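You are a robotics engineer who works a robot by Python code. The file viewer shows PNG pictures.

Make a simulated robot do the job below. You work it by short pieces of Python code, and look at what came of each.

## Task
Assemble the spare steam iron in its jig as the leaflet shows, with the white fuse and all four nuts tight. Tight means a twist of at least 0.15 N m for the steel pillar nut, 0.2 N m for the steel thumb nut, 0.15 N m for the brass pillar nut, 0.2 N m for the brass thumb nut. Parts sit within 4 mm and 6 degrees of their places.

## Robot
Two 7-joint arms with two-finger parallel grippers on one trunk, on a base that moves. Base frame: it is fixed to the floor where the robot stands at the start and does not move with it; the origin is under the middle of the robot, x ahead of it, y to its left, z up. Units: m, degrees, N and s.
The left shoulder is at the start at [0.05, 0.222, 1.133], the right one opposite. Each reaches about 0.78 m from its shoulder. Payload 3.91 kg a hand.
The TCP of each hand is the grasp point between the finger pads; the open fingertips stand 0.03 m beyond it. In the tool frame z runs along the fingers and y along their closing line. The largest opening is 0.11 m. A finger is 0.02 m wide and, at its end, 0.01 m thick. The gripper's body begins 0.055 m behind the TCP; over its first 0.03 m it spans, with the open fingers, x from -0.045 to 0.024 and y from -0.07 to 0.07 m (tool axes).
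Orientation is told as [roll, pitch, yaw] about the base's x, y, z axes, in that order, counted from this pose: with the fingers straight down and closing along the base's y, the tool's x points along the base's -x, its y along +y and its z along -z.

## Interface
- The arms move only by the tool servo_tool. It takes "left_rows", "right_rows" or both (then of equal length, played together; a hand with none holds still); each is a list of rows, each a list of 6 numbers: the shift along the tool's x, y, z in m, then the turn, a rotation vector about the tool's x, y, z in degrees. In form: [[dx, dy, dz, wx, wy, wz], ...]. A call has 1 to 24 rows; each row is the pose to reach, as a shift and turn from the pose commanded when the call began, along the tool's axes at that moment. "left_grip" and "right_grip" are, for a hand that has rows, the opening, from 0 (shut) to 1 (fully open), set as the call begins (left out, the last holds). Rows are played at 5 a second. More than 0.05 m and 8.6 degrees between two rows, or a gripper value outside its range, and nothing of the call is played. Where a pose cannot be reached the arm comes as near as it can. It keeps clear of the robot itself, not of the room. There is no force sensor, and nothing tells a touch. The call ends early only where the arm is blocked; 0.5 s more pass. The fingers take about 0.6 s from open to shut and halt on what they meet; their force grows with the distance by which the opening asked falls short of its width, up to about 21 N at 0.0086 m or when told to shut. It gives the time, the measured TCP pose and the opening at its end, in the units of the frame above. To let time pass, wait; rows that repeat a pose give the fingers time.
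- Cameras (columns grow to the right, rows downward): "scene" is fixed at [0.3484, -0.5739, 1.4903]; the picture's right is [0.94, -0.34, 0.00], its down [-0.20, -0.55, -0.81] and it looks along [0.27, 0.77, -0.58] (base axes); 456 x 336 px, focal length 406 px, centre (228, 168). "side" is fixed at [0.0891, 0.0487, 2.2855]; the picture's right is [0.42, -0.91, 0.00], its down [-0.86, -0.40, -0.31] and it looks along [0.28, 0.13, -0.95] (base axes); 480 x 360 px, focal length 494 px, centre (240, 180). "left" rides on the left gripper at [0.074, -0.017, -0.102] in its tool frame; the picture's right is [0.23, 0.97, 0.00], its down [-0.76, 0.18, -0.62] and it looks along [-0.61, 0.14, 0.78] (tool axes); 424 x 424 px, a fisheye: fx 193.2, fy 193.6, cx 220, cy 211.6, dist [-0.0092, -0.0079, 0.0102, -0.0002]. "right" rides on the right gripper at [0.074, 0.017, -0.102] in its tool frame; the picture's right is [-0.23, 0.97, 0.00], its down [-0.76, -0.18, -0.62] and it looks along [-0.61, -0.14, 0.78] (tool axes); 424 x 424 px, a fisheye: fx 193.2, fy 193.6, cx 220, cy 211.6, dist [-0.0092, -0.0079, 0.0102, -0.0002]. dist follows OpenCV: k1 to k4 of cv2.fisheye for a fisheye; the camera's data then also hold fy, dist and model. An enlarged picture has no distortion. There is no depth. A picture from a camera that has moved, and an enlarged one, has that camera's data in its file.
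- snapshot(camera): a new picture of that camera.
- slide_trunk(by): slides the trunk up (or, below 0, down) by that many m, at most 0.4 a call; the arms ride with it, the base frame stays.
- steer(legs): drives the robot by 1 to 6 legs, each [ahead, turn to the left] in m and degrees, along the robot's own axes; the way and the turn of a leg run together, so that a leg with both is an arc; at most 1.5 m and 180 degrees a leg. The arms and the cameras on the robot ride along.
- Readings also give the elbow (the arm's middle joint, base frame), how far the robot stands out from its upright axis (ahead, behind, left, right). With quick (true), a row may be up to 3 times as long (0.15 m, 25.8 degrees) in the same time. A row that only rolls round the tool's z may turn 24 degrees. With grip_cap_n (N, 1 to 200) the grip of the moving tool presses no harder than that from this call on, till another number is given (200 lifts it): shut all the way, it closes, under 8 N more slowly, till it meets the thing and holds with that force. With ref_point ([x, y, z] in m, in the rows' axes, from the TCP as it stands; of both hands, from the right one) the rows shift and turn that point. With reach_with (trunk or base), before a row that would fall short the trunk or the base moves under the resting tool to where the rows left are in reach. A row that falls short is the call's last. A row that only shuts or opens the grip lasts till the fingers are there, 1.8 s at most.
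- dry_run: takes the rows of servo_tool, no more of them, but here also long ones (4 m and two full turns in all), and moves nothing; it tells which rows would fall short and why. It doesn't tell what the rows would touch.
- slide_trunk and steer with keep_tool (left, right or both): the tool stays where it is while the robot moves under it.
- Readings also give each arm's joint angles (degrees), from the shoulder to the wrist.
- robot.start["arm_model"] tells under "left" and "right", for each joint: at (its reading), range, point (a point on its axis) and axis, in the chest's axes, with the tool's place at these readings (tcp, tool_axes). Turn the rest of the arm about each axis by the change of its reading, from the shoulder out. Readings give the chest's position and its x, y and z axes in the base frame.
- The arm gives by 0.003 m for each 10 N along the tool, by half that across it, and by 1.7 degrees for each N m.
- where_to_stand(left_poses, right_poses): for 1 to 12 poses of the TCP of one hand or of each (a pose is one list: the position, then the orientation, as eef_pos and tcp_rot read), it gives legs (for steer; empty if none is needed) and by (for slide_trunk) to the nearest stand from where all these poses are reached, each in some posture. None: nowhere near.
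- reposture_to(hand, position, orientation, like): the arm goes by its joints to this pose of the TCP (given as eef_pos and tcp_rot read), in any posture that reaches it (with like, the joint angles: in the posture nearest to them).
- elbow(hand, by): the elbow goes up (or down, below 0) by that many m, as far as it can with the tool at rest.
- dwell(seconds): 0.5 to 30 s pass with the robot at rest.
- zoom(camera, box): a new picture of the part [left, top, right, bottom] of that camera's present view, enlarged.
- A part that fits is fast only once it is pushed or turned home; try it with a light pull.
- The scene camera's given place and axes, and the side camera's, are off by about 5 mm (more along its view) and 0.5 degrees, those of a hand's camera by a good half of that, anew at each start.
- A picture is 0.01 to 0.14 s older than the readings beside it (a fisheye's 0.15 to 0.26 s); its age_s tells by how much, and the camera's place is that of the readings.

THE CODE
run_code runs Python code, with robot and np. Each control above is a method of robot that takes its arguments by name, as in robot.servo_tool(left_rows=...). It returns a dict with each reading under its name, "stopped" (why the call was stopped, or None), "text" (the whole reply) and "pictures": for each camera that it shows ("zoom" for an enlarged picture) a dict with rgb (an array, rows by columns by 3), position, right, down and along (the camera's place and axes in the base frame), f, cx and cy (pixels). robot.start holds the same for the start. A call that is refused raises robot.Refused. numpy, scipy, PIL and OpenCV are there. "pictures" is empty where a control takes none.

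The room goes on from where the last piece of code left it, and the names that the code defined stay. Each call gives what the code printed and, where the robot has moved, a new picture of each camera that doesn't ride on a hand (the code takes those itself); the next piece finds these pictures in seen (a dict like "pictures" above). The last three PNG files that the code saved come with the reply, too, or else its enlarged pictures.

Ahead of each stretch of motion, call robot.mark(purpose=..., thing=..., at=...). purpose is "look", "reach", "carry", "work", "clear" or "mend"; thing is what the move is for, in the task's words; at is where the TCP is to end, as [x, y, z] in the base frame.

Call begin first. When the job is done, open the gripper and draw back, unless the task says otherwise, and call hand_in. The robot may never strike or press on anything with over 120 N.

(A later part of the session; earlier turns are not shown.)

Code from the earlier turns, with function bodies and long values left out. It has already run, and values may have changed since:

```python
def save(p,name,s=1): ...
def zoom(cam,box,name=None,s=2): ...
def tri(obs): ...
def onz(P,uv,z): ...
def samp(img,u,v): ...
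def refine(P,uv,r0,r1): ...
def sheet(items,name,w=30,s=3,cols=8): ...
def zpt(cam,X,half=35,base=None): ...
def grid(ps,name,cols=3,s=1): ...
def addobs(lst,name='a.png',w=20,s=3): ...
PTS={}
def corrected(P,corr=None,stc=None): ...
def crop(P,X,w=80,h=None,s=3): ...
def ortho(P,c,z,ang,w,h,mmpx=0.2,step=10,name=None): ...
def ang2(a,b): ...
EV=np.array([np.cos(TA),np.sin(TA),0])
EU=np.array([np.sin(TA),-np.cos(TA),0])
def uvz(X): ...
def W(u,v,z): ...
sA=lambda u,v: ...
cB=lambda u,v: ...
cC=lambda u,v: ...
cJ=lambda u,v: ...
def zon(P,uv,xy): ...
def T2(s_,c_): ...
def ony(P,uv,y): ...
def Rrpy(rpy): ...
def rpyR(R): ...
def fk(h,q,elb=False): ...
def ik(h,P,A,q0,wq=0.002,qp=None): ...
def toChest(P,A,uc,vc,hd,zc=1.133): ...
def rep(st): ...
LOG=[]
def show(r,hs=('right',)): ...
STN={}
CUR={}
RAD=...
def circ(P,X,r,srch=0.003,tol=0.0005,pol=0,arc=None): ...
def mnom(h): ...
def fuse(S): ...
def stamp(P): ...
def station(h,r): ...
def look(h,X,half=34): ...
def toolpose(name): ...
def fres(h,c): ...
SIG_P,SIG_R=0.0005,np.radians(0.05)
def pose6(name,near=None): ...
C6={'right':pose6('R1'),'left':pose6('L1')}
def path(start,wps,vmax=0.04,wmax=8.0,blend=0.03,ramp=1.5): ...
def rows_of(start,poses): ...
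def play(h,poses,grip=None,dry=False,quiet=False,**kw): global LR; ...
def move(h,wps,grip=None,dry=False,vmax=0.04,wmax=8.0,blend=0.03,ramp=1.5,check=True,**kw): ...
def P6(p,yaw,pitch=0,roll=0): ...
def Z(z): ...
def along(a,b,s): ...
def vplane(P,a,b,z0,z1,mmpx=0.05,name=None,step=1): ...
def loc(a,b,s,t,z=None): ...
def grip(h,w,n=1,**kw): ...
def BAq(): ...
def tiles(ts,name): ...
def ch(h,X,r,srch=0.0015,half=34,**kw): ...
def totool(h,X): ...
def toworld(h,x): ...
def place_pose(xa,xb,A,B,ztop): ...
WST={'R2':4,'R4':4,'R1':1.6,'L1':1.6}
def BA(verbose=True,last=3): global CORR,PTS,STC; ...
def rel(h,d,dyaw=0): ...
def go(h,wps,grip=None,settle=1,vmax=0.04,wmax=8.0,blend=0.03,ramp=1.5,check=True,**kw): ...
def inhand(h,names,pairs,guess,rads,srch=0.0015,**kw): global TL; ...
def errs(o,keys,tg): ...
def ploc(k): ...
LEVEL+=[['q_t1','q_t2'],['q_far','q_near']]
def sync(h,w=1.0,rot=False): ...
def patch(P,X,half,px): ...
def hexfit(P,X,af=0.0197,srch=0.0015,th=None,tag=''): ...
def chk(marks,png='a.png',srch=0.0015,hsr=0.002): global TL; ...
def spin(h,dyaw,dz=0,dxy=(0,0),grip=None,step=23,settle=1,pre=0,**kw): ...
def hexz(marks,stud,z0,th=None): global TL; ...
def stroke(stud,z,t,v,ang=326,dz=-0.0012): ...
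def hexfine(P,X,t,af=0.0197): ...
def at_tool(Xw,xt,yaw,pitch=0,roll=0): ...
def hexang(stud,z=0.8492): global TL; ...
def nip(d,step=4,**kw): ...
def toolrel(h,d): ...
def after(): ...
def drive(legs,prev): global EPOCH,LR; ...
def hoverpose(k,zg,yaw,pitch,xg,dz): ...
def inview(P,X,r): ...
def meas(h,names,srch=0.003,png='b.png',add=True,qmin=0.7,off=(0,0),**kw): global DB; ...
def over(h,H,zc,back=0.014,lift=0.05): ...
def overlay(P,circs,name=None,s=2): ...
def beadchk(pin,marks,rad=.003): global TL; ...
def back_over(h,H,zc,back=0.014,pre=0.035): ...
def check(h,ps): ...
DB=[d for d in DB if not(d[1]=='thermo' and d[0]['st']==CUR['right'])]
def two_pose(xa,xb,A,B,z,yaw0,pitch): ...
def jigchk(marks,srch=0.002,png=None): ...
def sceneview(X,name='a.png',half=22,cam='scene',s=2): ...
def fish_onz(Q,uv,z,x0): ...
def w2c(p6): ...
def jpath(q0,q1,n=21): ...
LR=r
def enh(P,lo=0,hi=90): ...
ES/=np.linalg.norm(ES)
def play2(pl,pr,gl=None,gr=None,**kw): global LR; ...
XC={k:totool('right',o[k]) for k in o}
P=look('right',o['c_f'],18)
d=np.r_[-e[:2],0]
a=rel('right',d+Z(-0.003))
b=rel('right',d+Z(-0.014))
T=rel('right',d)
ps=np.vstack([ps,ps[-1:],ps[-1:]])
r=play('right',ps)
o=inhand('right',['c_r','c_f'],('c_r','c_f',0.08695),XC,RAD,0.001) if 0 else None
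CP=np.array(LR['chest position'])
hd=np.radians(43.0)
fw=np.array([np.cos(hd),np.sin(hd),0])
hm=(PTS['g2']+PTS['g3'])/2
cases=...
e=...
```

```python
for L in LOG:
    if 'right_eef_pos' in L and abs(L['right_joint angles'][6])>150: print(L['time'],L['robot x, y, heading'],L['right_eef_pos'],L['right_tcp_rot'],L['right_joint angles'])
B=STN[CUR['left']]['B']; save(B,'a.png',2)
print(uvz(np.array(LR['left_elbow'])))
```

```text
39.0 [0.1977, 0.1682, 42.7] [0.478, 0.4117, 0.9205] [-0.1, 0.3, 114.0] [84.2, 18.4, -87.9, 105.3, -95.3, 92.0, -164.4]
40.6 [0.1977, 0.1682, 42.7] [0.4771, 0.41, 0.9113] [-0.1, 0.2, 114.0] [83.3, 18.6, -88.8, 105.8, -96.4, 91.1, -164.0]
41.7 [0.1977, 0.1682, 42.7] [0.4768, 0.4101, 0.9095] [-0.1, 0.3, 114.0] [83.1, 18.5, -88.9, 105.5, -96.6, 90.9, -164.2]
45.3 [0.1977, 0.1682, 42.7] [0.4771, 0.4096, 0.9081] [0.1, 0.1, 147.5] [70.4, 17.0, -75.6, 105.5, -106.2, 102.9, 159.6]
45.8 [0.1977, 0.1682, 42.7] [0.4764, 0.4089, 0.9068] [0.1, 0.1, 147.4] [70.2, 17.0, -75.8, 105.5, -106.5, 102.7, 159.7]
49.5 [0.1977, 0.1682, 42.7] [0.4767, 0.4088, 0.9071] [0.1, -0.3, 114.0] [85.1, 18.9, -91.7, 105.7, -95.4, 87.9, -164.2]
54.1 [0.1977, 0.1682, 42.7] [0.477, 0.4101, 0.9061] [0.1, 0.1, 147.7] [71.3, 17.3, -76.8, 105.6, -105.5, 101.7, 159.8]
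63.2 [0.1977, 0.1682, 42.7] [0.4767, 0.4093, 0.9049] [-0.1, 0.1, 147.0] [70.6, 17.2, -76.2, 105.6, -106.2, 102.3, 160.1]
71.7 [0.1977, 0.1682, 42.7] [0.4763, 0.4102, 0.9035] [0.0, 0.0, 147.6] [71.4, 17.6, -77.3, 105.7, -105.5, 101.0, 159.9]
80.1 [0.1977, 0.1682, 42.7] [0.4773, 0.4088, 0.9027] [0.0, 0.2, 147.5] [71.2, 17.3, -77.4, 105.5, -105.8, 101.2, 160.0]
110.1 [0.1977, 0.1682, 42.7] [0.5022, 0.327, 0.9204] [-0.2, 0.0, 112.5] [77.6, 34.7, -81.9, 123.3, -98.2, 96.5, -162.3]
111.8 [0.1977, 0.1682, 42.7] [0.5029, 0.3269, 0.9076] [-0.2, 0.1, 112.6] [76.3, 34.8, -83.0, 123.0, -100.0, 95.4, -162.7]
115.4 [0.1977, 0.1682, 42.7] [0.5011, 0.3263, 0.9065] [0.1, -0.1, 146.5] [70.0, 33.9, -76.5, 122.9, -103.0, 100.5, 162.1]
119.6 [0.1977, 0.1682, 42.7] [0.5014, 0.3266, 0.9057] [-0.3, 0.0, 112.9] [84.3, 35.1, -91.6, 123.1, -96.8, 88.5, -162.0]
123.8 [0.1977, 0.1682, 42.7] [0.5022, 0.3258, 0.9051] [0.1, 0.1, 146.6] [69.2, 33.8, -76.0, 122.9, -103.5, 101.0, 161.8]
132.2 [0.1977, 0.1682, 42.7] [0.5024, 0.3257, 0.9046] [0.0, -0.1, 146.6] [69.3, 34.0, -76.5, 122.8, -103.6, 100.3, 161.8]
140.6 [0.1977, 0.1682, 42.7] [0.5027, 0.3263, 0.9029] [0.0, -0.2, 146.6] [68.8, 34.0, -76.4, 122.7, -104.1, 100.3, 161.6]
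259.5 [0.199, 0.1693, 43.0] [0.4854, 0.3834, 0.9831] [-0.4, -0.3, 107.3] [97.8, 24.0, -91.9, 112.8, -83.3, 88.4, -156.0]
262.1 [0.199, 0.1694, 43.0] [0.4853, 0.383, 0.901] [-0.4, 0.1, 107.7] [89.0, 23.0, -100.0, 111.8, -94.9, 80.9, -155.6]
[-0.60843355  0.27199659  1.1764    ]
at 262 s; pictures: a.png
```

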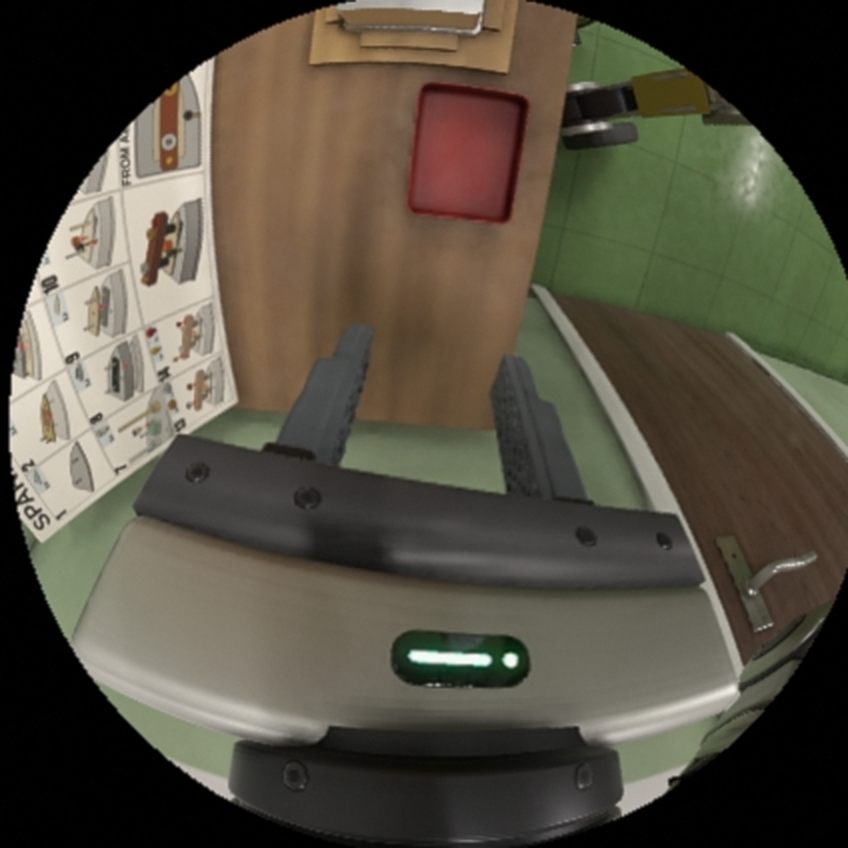

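```python
Bd=-fw*0.08
Hd=hoverpose('dial2',0.846,-73,0,np.zeros(3),0.04); print(Hd)
M=P6(W(-0.02,0.64,1.0),-10)
robot.mark(purpose='clear',thing='cream plate',at=[float(x) for x in M[:3]])
a=rel('right',Z(0.095)+ES*0.02)
ps=path(C6['right'],[a,M],blend=0.03); check('right',ps)
r=grip('right',0.066,1,quiet=True)
r=play('right',ps)
robot.mark(purpose='reach',thing='orange dial',at=[float(x) for x in np.r_[PTS['dial2'][:2],0.846]])
r=drive([[-0.08,0]],r)
station('right',r); save(STN[CUR['right']]['B'],'b.png',2)
v=jigchk(['A_nl','A_fl','B_nl','tn_s','dial2','sp1','top_b','vh'],0.005,png='a.png')
```

```text
[ 5.49196334e-01  4.76479853e-02  8.86000000e-01  0.00000000e+00
  0.00000000e+00 -7.30000000e+01]
t 266.7 stopped None base [0.199, 0.1694, 43.0] chest [0.1982, 0.1669, 1.148]
  right [0.6046, 0.2062, 0.9998] [0.1, 0.0, -10.5] gap 0.0663 q [103.1, 69.4, -94.7, 131.5, -81.6, 92.5, -64.6]
t 268.0 stopped None base [0.1404, 0.1152, 42.7] chest [0.1384, 0.1138, 1.1476]
  left [0.3005, 0.5794, 1.0613] [-0.1, 0.2, 100.2] gap 0.0496 q [97.2, 51.0, -79.8, 102.2, -81.8, 104.3, -69.9]
  right [0.5444, 0.151, 0.9988] [0.1, 0.0, -10.3] gap 0.0663 q [103.0, 69.4, -94.8, 131.4, -81.7, 92.5, -64.8]
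A_nl d [-1.58 -0.59] r 2.98 q 1.0 
A_fl d [3.33 2.38] r 3.17 q 0.54 NO
B_nl d [-1.02  0.44] r 3.37 q 0.88 
tn_s d [-1.45 -0.62] r 4.2 q 1.0 
dial2 d [-1.35 -0.98] r 10.92 q 0.74 
sp1 d [3.42 3.82] r 4.5 q 0.46 NO
top_b d [-1.97  0.01] r 2.94 q 0.86 
vh d [-1.88  1.95] r 4.41 q 1.0 
pose [  0.5461   0.1506   0.9988   0.1579  -0.0814 -10.3843] true-cmd [-0.06  0.12 -1.18  0.16 -0.08 -0.58]
at 268 s; pictures: scene, side, b.png, a.png
```

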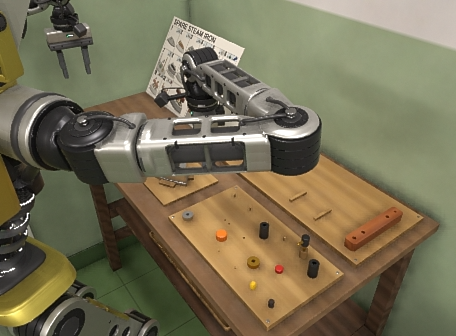

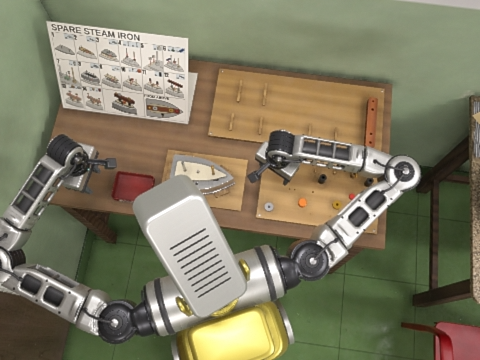

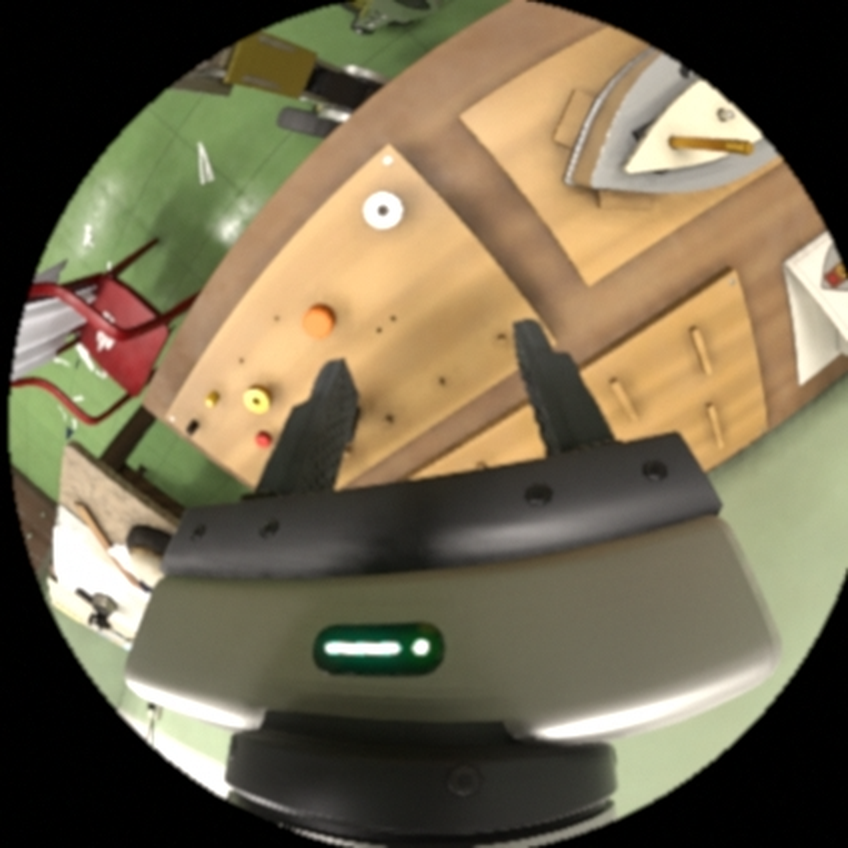

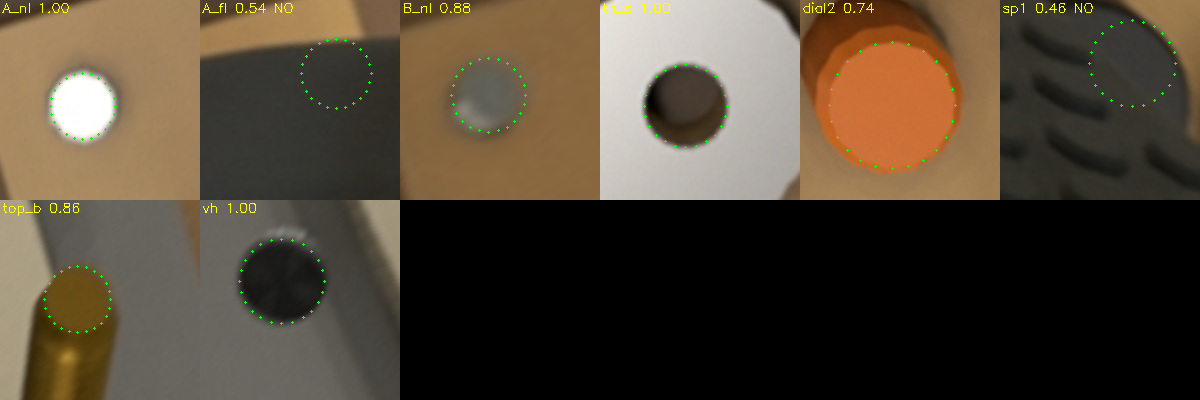

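```python
sync('right',1.0)
Hd=hoverpose('dial2',0.8463,-73,0,np.zeros(3),0.022)
m=Hd.copy(); m[2]+=0.05; m[5]=-65
r=go('right',[m,Hd],grip=0.042,settle=2,blend=0.04)
v=jigchk(['A_nl','tn_s','dial2','A_fl'],0.003,png='a.png'); print((totool('right',PTS['dial2'])*1000).round(2),PTS['dial2'],PTS['vh'])
save(STN[CUR['right']]['B'],'b.png',2)
sceneview(loc('st_r','st_f',0,0,0.88),'c.png',24,cam='side')
```

```text
sync [-0.06  0.12 -1.18] [ 0.16 -0.08 -0.58]
t 271.1 stopped None base [0.14, 0.1149, 42.7] chest [0.1385, 0.1138, 1.1476]
  right [0.5479, 0.05, 0.8695] [-0.1, 0.1, -73.6] gap 0.0421 q [83.8, 91.8, -106.8, 138.1, -107.4, 74.6, -15.0]
A_nl d [1.7  1.96] r 3.06 q 0.97 
tn_s d [1.69 2.09] r 4.26 q 1.0 
dial2 d [2.02 1.33] r 10.96 q 0.76 
A_fl out of view
pose [ 5.47900e-01  4.74000e-02  8.69700e-01 -4.99000e-02  5.41000e-02
 -7.35125e+01] true-cmd [-1.35 -0.25  1.42 -0.05  0.05 -0.51]
[-2.44  1.66 43.92] [0.55008361 0.04555717 0.82579684] [0.45711017 0.36176547 0.85984089]
at 271 s; pictures: scene, side, a.png, b.png, c.png
```

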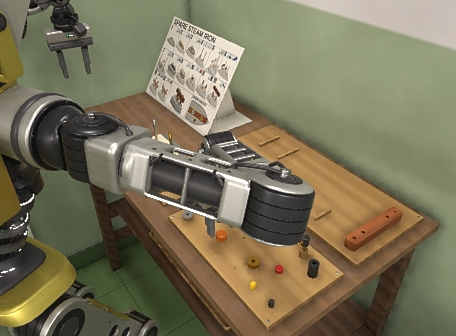

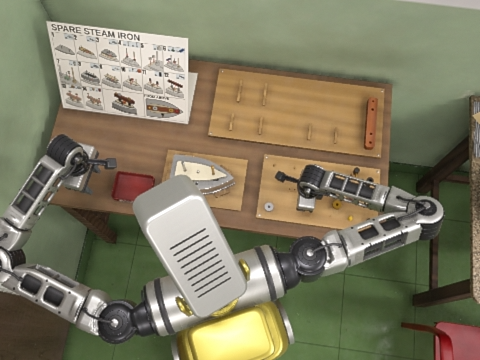

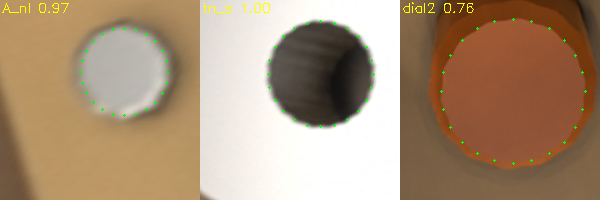

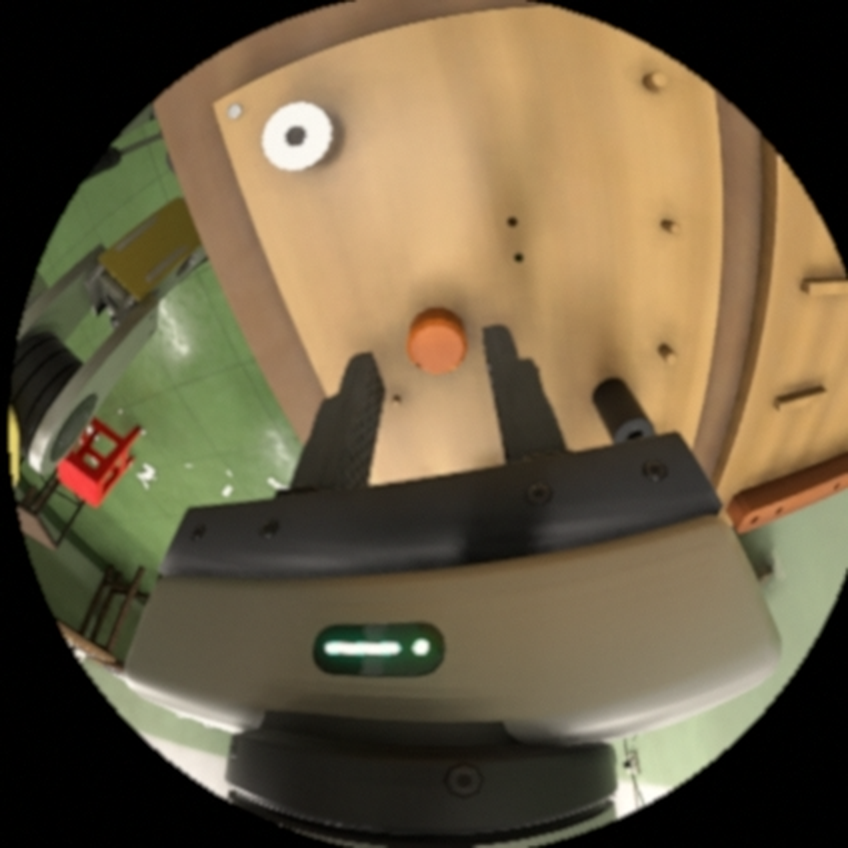

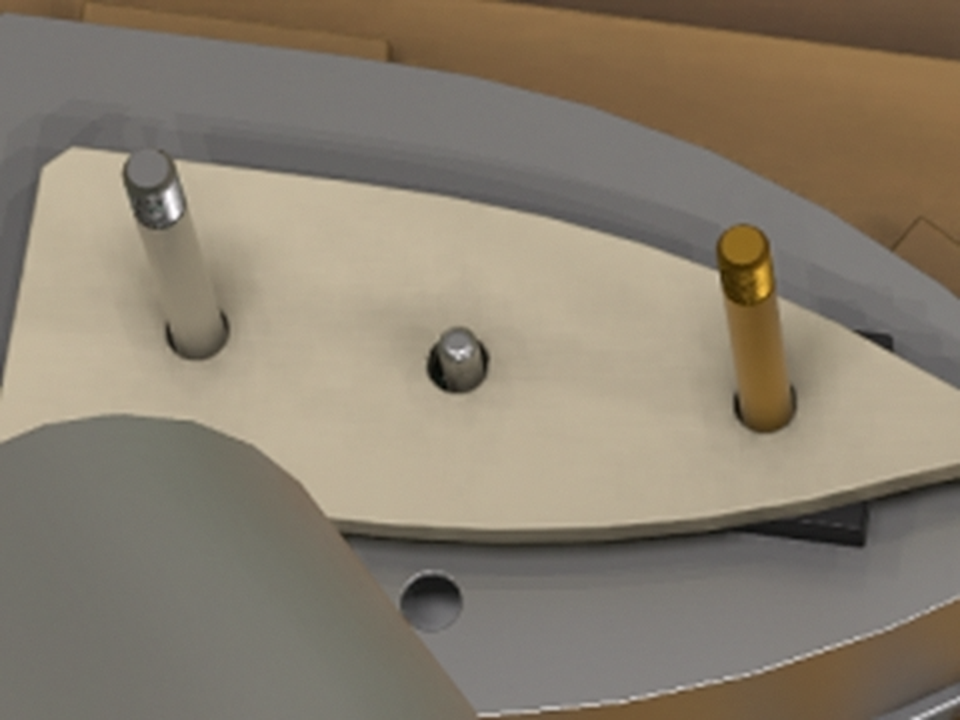

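```python
print(WST,SIG_P,SIG_R,[ (d[0]['st'],d[1]) for d in DB if d[1]=='dial2'])
WST[CUR['right']]=3
LEVEL.append(['dial2','dial']) if 0 else None
BA(last=2); print(PTS['dial2'])
TL=[]; X=ch('right',np.r_[PTS['dial2'][:2],0.8292],0.011,0.003); print((totool('right',X)*1000).round(2)); v=pose6(CUR['right'],-73); print(v-C6['right'])
ortho(look('right',X,30),X,0.8292,-73+90,40,40,0.05,5,'a.png')
```

```text
{'R2': 4, 'R4': 4, 'R1': 1.6, 'L1': 1.6, 'R47': 2, 'R48': 1.6, 'R52': 1.6, 'R56': 1.6, 'R57': 1.6, 'R58': 1.6, 'R59': 1.6} 0.0005 0.0008726646259971648 [('R74', 'dial2'), ('R75', 'dial2')]
cost 131.4 n 436
right mount [  72.8    19.93 -103.92] [-0.01  0.21 -0.21] sd [0.1 0.2 0.2]
R74 [ 1.36  0.33 -0.43] [ 0.01 -0.04 -0.05]
R75 [-1.64 -1.91 -0.39] [-0.03  0.05  0.03]
[0.54950184 0.04651549 0.8276692 ]
  circ [0.54941 0.04733 0.8292 ] d [-0.1   0.82] r 10.89 q 0.74
[-0.4   2.1  40.04]
[-0.00185642 -0.00056225  0.00094202 -0.06741832  0.06907639 -0.50700107]
at 271 s; pictures: a.png
```

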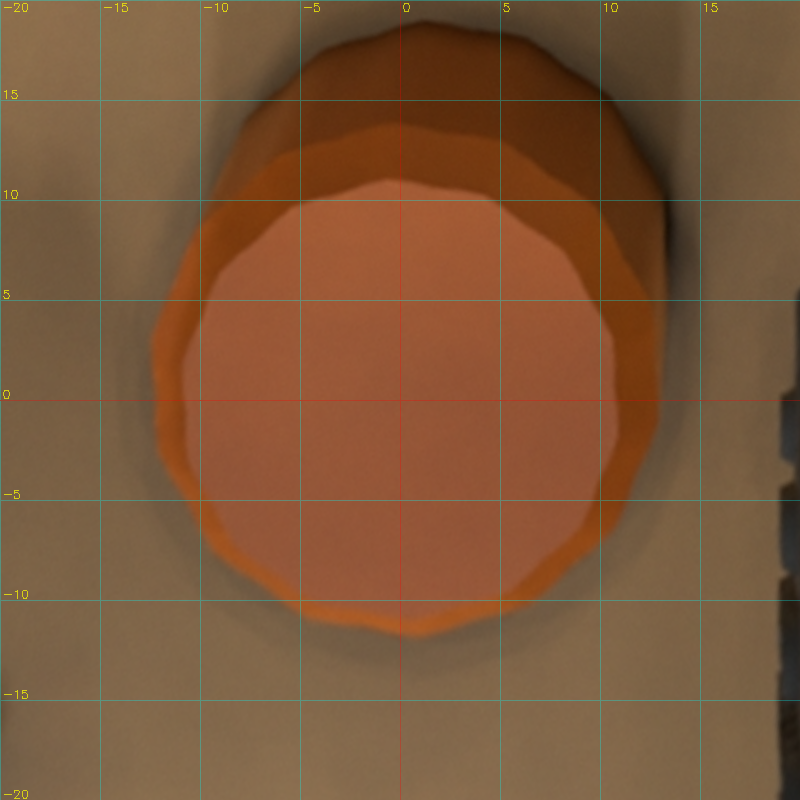

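```python
DB=[d for d in DB if d[1]!='dial2']
r=go('right',[toolrel('right',[-0.0004,0.0021,0.023])],settle=0,vmax=0.012,quiet=True)
r=grip('right',0.0,1); station('right',r)
meas('right',['A_nl','tn_s'],0.004,png=None); WST[CUR['right']]=3; BAq()
TL=[]; X=ch('right',toworld('right',[0,0,0.017]),0.011,0.003); XD=totool('right',X); print((XD*1000).round(2),X); tiles(TL,'a.png')
v=pose6(CUR['right'],-73); print(v-C6['right'])
```

```text
t 273.3 stopped None base [0.14, 0.1149, 42.7] chest [0.1384, 0.1138, 1.1476]
  right [0.5506, 0.0502, 0.8456] [-0.1, 0.1, -73.6] gap 0.0249 q [80.7, 89.7, -109.0, 135.6, -111.1, 70.6, -14.0]
A_nl d [-0.33 -0.18] r 3.28 q 0.82 
tn_s d [-0.27 -0.03] r 4.24 q 1.0 
  circ [0.55107 0.04747 0.82832] d [ 0.28 -1.48] r 10.98 q 0.64
[-1.5  -0.16 17.  ] [0.55106943 0.04747317 0.82831543]
[-5.17376672e-04  1.06943068e-03  1.54269452e-05 -2.75459895e-02
  2.87820320e-02 -5.26842328e-01]
at 273 s; pictures: scene, side, a.png
```

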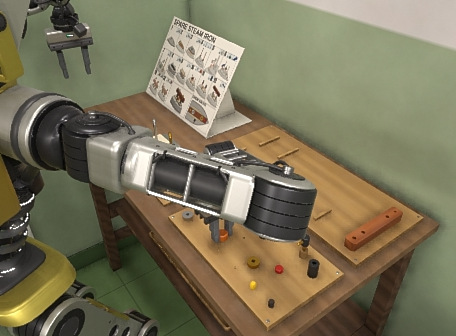

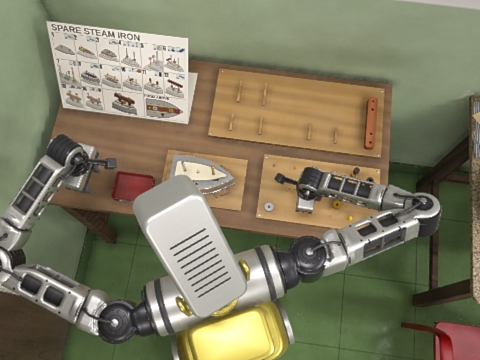

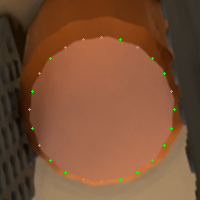

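```python
XD=np.array([-0.0009,0,0.016])
Hs=at_tool(np.r_[PTS['shaft'][:2],0.8935+0.016],XD,-73); Hs[:3]-=[0.002,0.002,0]
a=rel('right',Z(0.06)); b=P6(W(-0.09,0.57,1.0),-73); c=Hs.copy(); c[2]=1.0
robot.mark(purpose='carry',thing='orange dial',at=[float(Hs[0]),float(Hs[1]),0.909])
r=go('right',[a,b,c,Hs],settle=2,blend=[0.04,0.04,0.02])
save(STN[CUR['right']]['B'],'b.png',2)
WST[CUR['right']]=3
v=jigchk(['top_s','vh','shaft','B_nl'],0.003,png='a.png')
```

```text
t 276.6 stopped None base [0.14, 0.1149, 42.7] chest [0.1395, 0.1129, 1.1457]
  right [0.4879, 0.3708, 0.9247] [0.0, 0.1, -73.6] gap 0.0249 q [93.1, 22.1, -99.4, 96.6, -88.2, 81.4, 10.5]
top_s d [-0.39 -0.73] r 2.97 q 1.0 
vh d [-0.43 -0.86] r 4.56 q 0.64 NO
shaft d [1.12 3.02] r 1.58 q 0.67 NO
B_nl d [-0.33 -0.95] r 3.26 q 0.99 
pose [ 4.87700e-01  3.71000e-01  9.25700e-01  1.93000e-02  7.38000e-02
 -7.35273e+01] true-cmd [ 1.58  1.59  0.24  0.02  0.07 -0.53]
at 277 s; pictures: scene, side, b.png, a.png
```

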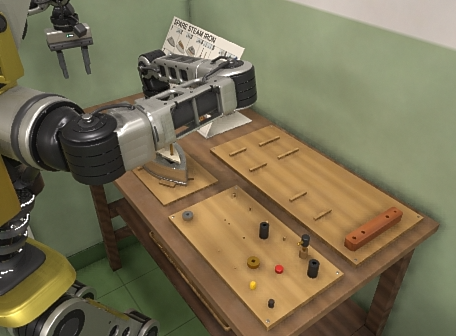

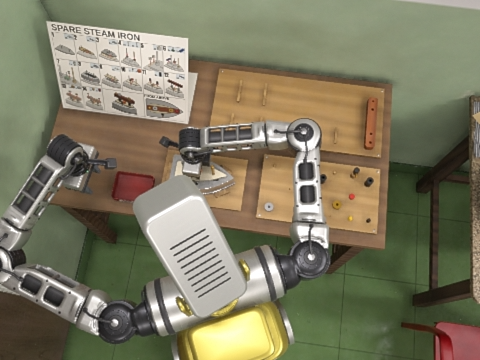

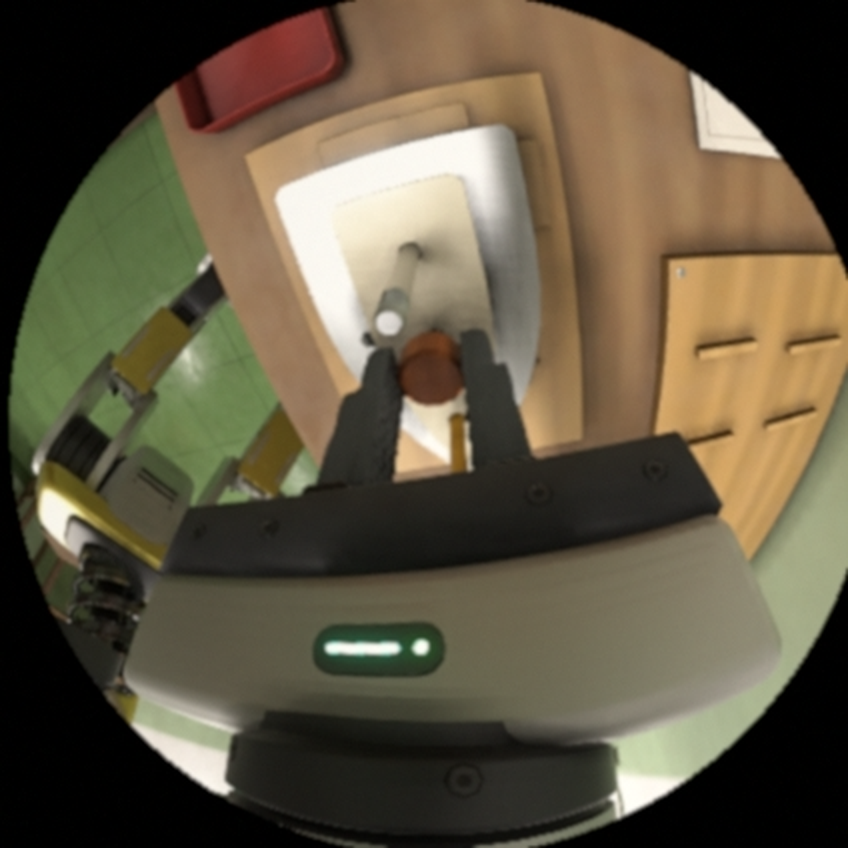

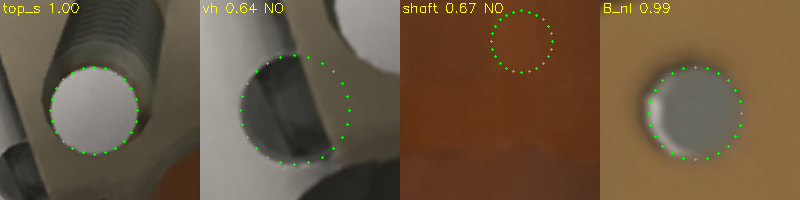

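```python
TL=[]; P=enh(look('right',toworld('right',XD),34),0,140); X,rr,q,t=circ(P,toworld('right',XD),0.011,0.002); print((totool('right',X)*1000).round(2),rr,q)
print('dial-shaft',((X-PTS['shaft'])*1000).round(2),PTS['shaft'],PTS['top_s'],loc('st_r','st_f',-0.0035,0))
Pz=sceneview(PTS['shaft']+Z(0.005),None,14)
overlay(Pz,[(PTS['shaft'],0.0016,(255,0,0)),(X,0.011,(0,255,0)),(X-Z(0.016),0.013,(0,255,0))],'a.png',2)
```

```text
[-1.02 -0.08 16.  ] 0.010995212328818199 0.5833333333333334
dial-shaft [-0.47 -0.53 22.01] [0.48838084 0.37053106 0.88772697] [0.47661662 0.40937477 0.94677167] [0.48821903 0.37118947 0.84835343]
at 277 s; pictures: a.png
```

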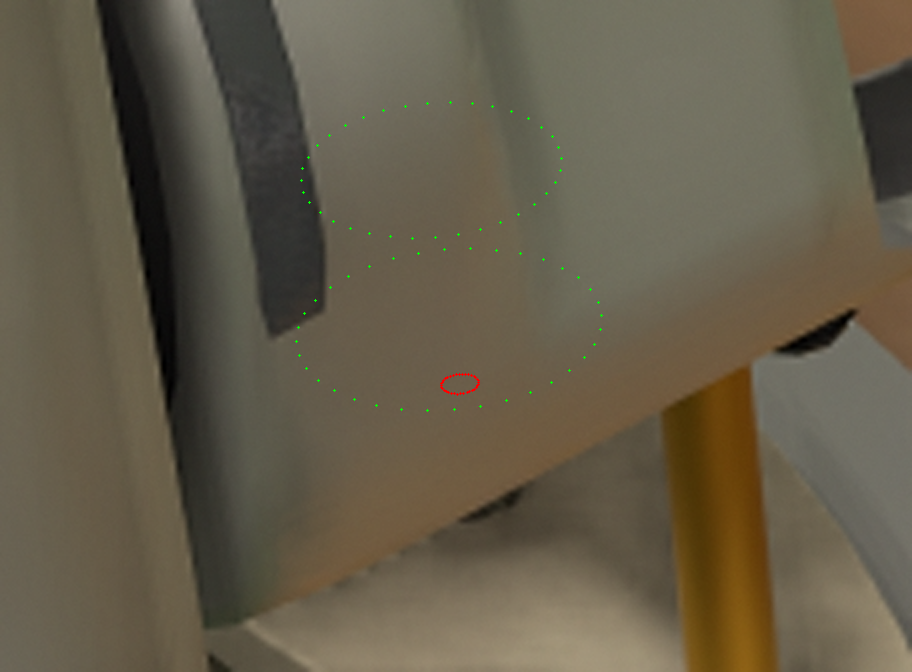

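```python
XD=totool('right',X); d=np.r_[(PTS['shaft']-X)[:2],0]; zb0=X[2]-0.016
r=go('right',[rel('right',d+Z(-0.003)),rel('right',d+Z(0.876-zb0))],settle=2,vmax=0.005,blend=0.001)
def dialchk():
    WST[CUR['right']]=3
    v=jigchk(['top_s','B_nl'],0.003,png=None)
    P=enh(look('right',toworld('right',XD),34),0,140); X,rr,q,t=circ(P,toworld('right',XD),0.011,0.002); print('in hand',(totool('right',X)*1000).round(2),round(rr*1000,2),q,'dial-shaft',((X-PTS['shaft'])*1000).round(2),'bottom',X[2]-0.016)
    save(P,'a.png',2)
dialchk()
```

```text
t 278.3 stopped None base [0.14, 0.1149, 42.7] chest [0.1396, 0.1129, 1.1456]
  right [0.4897, 0.3722, 0.9086] [-0.1, 0.1, -73.6] gap 0.0249 q [91.3, 21.9, -100.4, 95.8, -89.8, 79.9, 10.1]
top_s d [ 0.6  -0.42] r 2.97 q 0.96 
B_nl d [ 1.27 -0.53] r 3.31 q 0.93 
pose [ 4.88900e-01  3.71300e-01  9.08100e-01 -2.36000e-02  5.43000e-02
 -7.34966e+01] true-cmd [ 2.33  1.37  0.34 -0.02  0.05 -0.5 ]
in hand [-8.2e-01 -1.0e-02  1.6e+01] 10.85 0.6805555555555556 dial-shaft [ 0.74 -0.02  4.37] bottom 0.8760994228750768
at 278 s; pictures: scene, side, a.png
```

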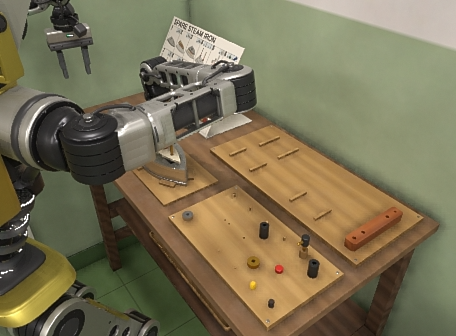

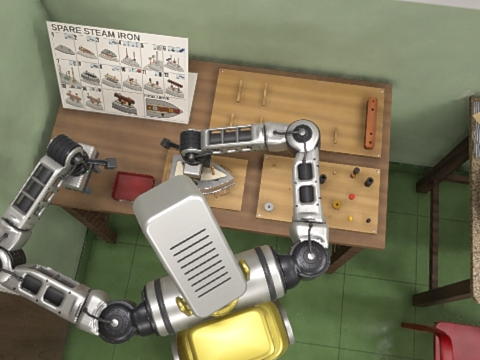

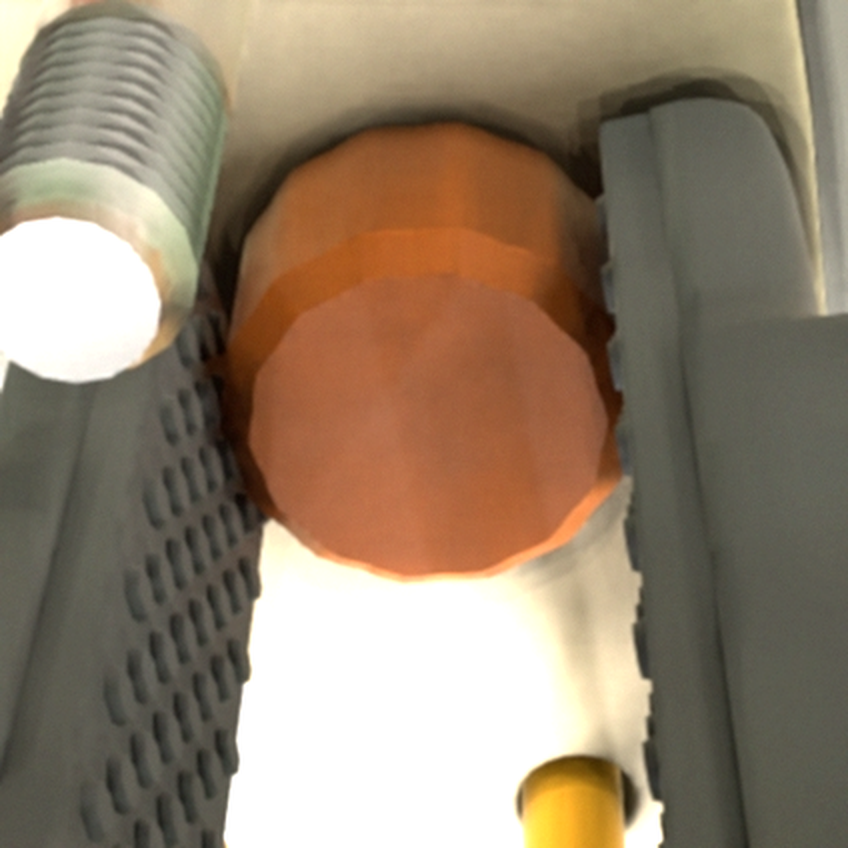

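```python
robot.mark(purpose='work',thing='orange dial',at=[float(x) for x in rel('right',Z(-0.001))[:3]])
r=go('right',[rel('right',Z(-0.005))],settle=2,vmax=0.0025)
dialchk()
```

```text
t 279.6 stopped None base [0.14, 0.1149, 42.7] chest [0.1391, 0.1124, 1.1457]
  right [0.4882, 0.3731, 0.9074] [0.0, 0.1, -73.6] gap 0.0249 q [91.2, 21.8, -100.5, 95.8, -90.0, 79.9, 10.3]
top_s d [-0.68  0.53] r 2.97 q 0.99 
B_nl d [-0.47  0.44] r 3.26 q 0.94 
pose [ 4.88800e-01  3.71400e-01  9.07900e-01  6.00000e-02  7.62000e-02
 -7.35432e+01] true-cmd [ 2.17  1.43  5.17  0.06  0.08 -0.54]
in hand [-0.82  0.   16.  ] 10.85 0.75 dial-shaft [0.62 0.06 4.2 ] bottom 0.8759290785450043
at 280 s; pictures: scene, side, a.png
```

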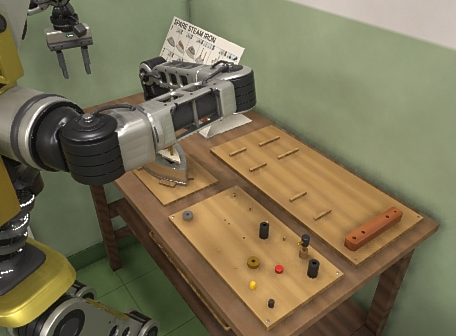

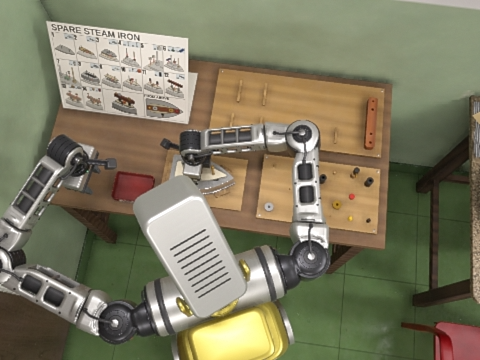

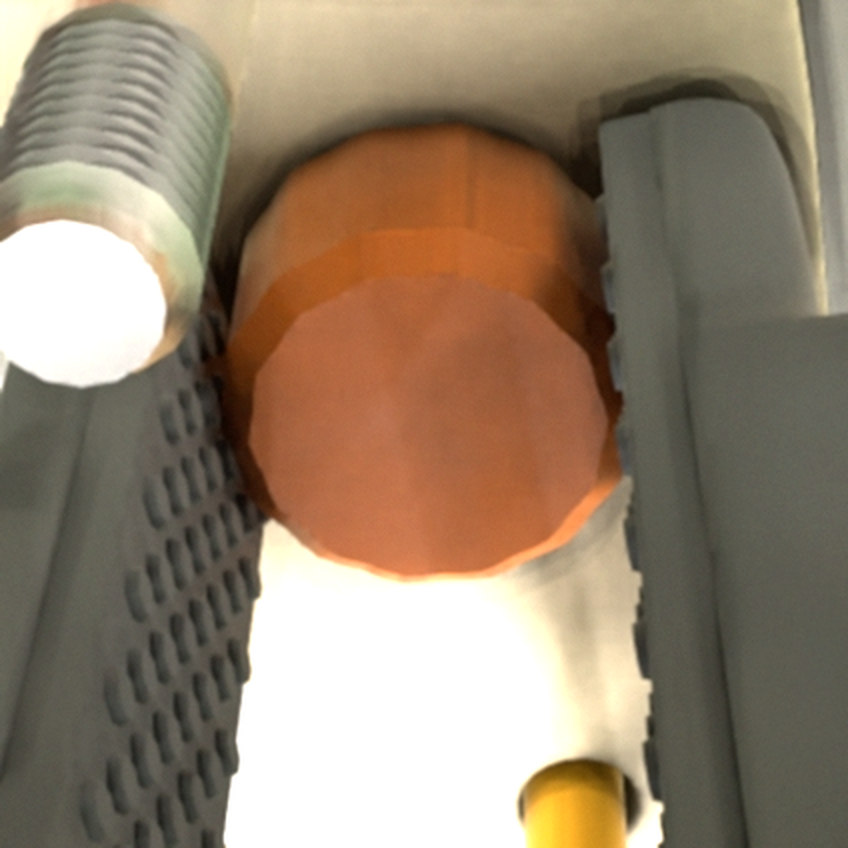

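```python
def edgez(stns,X0,zs,name,w=16):
    ts=[]
    for P in stns:
        ts.append(ortho(P,X0,zs,-72.8+180-90,w,w,0.04,2))
    grid(ts,name,len(ts),1)
Pr=look('right',np.r_[PTS['st_r'][:2],0.8755],20); Pf=look('right',np.r_[PTS['st_f'][:2],0.8755],14)
ts=[ortho(Pr,PTS['st_r'],0.8755,17.2,16,16,0.04,2),ortho(Pf,PTS['st_f'],0.8755,17.2,16,16,0.04,2)]
cr=loc('st_r','st_f',-0.066,0,0.8755)
Pc=look('right',cr,60); ts2=ortho(Pc,cr,0.8755,17.2,70,30,0.08,5,'b.png')
grid(ts,'a.png',2,1)
Ps=sceneview(cr,None,20,cam='side'); ortho(Ps,cr,0.8755,17.2,70,30,0.08,5,'c.png')
```

```text
at 280 s; pictures: b.png, a.png, c.png
```

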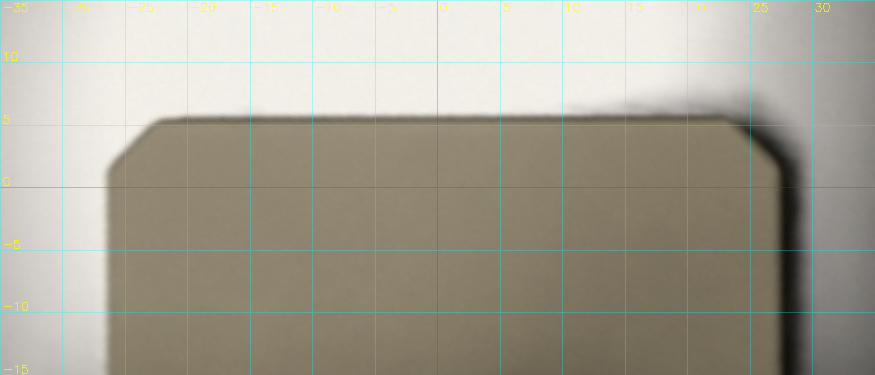

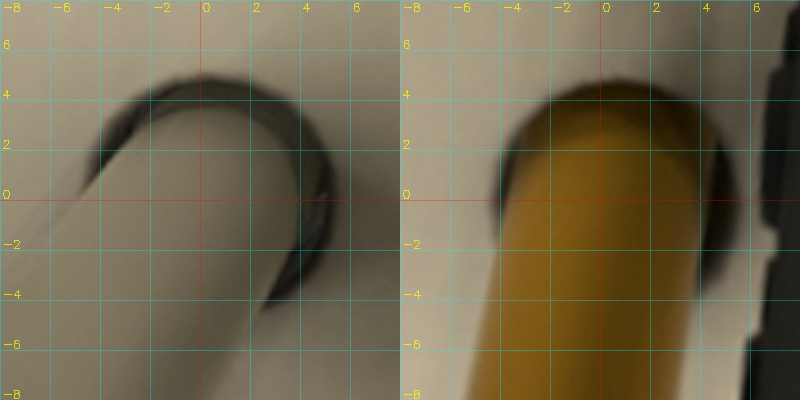

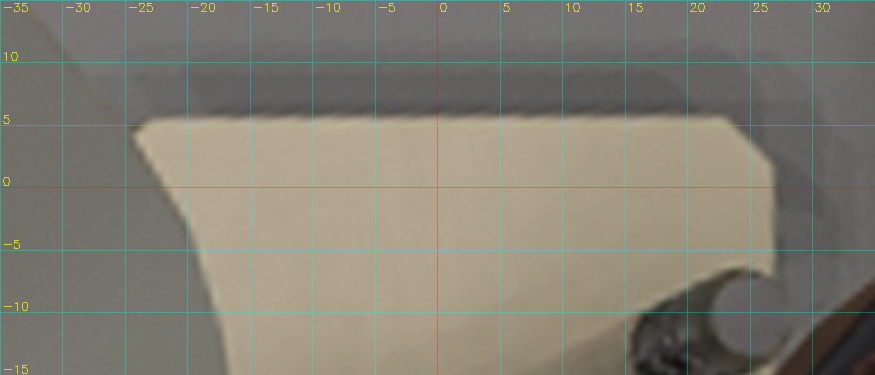

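```python
robot.mark(purpose='clear',thing='orange dial',at=[float(x) for x in rel('right',Z(0.09))[:3]])
r=play('right',[rel('right',Z(0.0045))],grip=0.036,quiet=True)
Hv=P6(np.r_[PTS['valve'][:2],0.913],17); Hv[:3]+=[0.001,0,0]
a=rel('right',Z(0.085)); b=P6(W(-0.09,0.58,0.995),-60); c=Hv.copy(); c[2]=0.96; c[:3]-=EU*0.02; c[5]=12
robot.mark(purpose='reach',thing='steam valve',at=[float(x) for x in np.r_[PTS['valve'][:2],0.888]])
r=go('right',[a,b,c,Hv],settle=2,blend=[0.02,0.04,0.04])
save(STN[CUR['right']]['B'],'b.png',2); WST[CUR['right']]=3
v=jigchk(['sp1','sp2','tn_b','A_nr','A_fr'],0.004,png='a.png')
P=look('right',PTS['valve']-Z(0.015),45); save(P,'c.png',2)
```

```text
t 284.8 stopped None base [0.14, 0.1149, 42.7] chest [0.1391, 0.1143, 1.142]
  right [0.6984, -0.0622, 0.913] [0.1, 0.2, 16.6] gap 0.0363 q [93.0, 102.8, -100.0, 107.9, -92.7, 83.5, -148.6]
sp1 d [-0.92 -0.04] r 4.47 q 1.0 
sp2 d [-1.37  1.18] r 4.52 q 0.89 
tn_b d [-0.51  0.64] r 4.18 q 1.0 
A_nr d [-0.33  1.39] r 3.09 q 1.0 
A_fr d [-1.81  1.31] r 3.2 q 1.0 
pose [ 0.6992 -0.0634  0.9144  0.0883  0.0195 16.659 ] true-cmd [-1.31 -0.21  1.42  0.09  0.02 -0.34]
at 285 s; pictures: scene, side, b.png, a.png, c.png
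```

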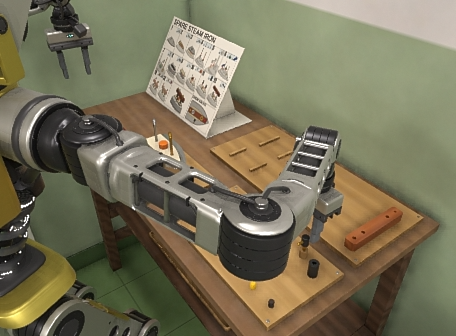

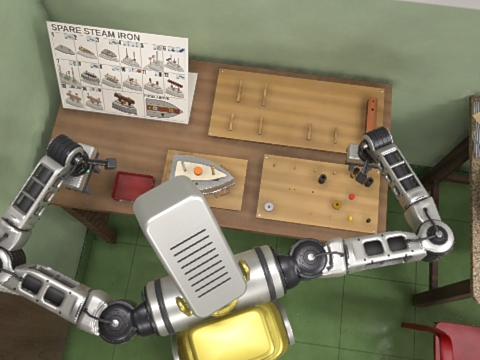

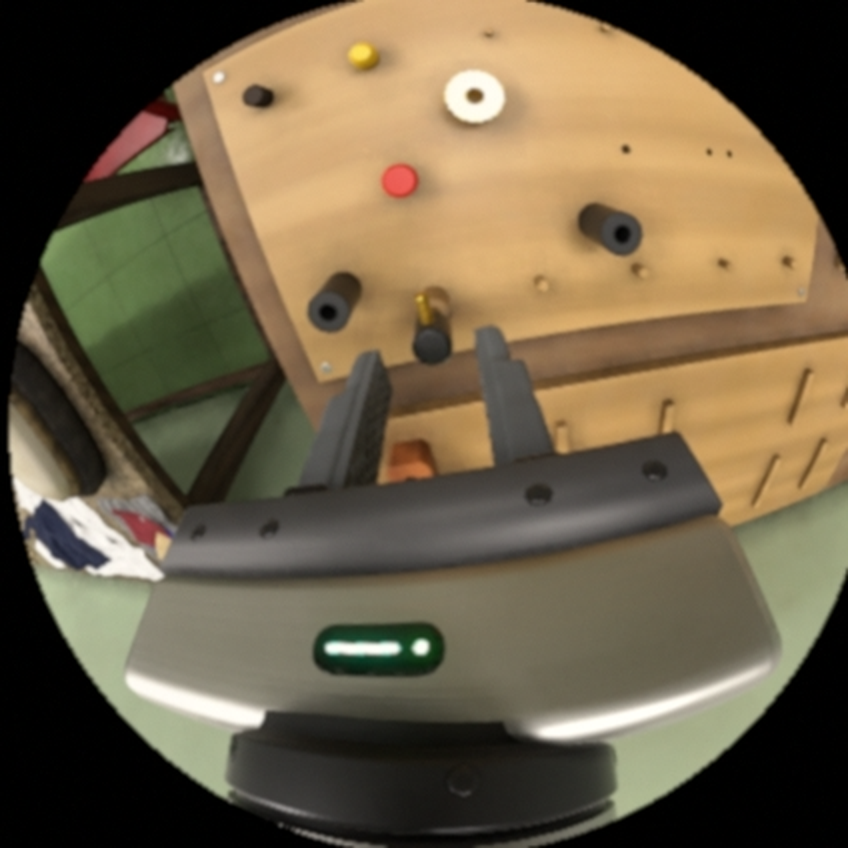

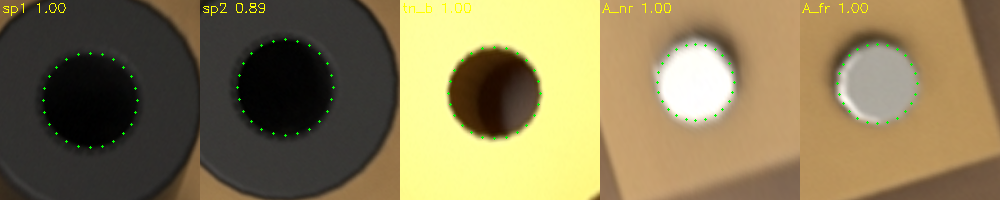

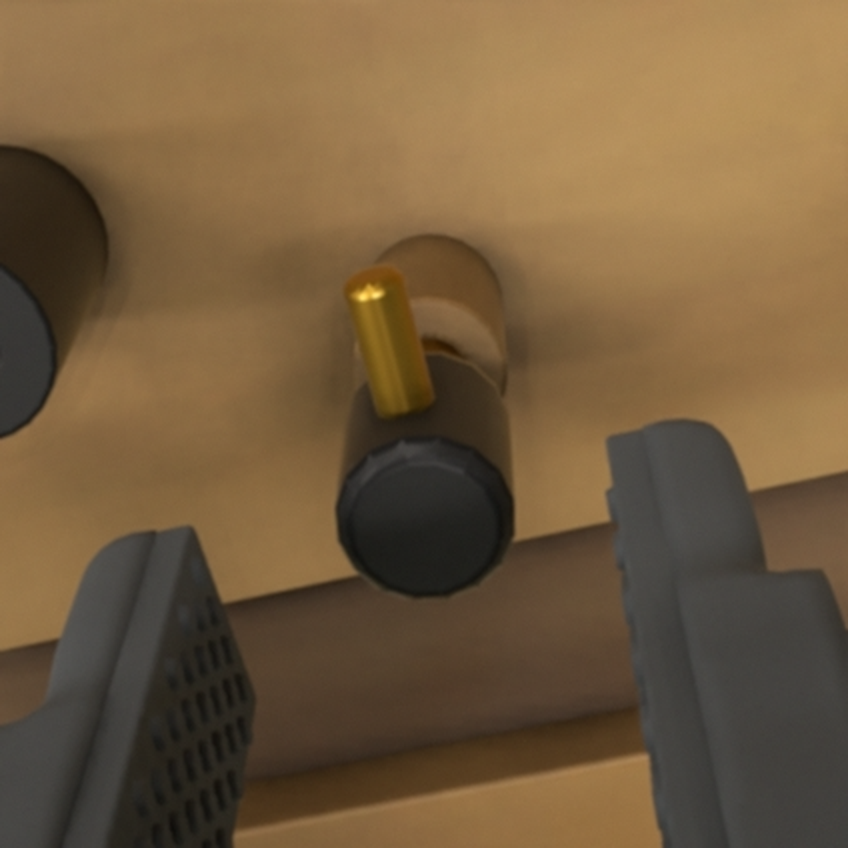

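```python
Pv=look('right',PTS['valve']-Z(0.008),30)
ortho(enh(Pv,0,150),PTS['valve']-EV*0.008,0.8732,16.95-90+180+90-180+180,40,50,0.06,5,'a.png')
Ps=sceneview(PTS['valve']-Z(0.028),None,17)
ts=overlay(Ps,[(PTS['valve'],0.0075,(0,255,0)),(PTS['valve']-Z(0.02),0.009,(255,0,0)),(np.r_[PTS['valve'][:2],0.8133],0.009,(0,255,255)),(np.r_[PTS['valve'][:2],0.84],0.009,(0,255,255))],'b.png',2)
zoom('side',[118,72,142,90],'c.png',2)
```

```text
at 285 s; pictures: a.png, b.png, c.png
```

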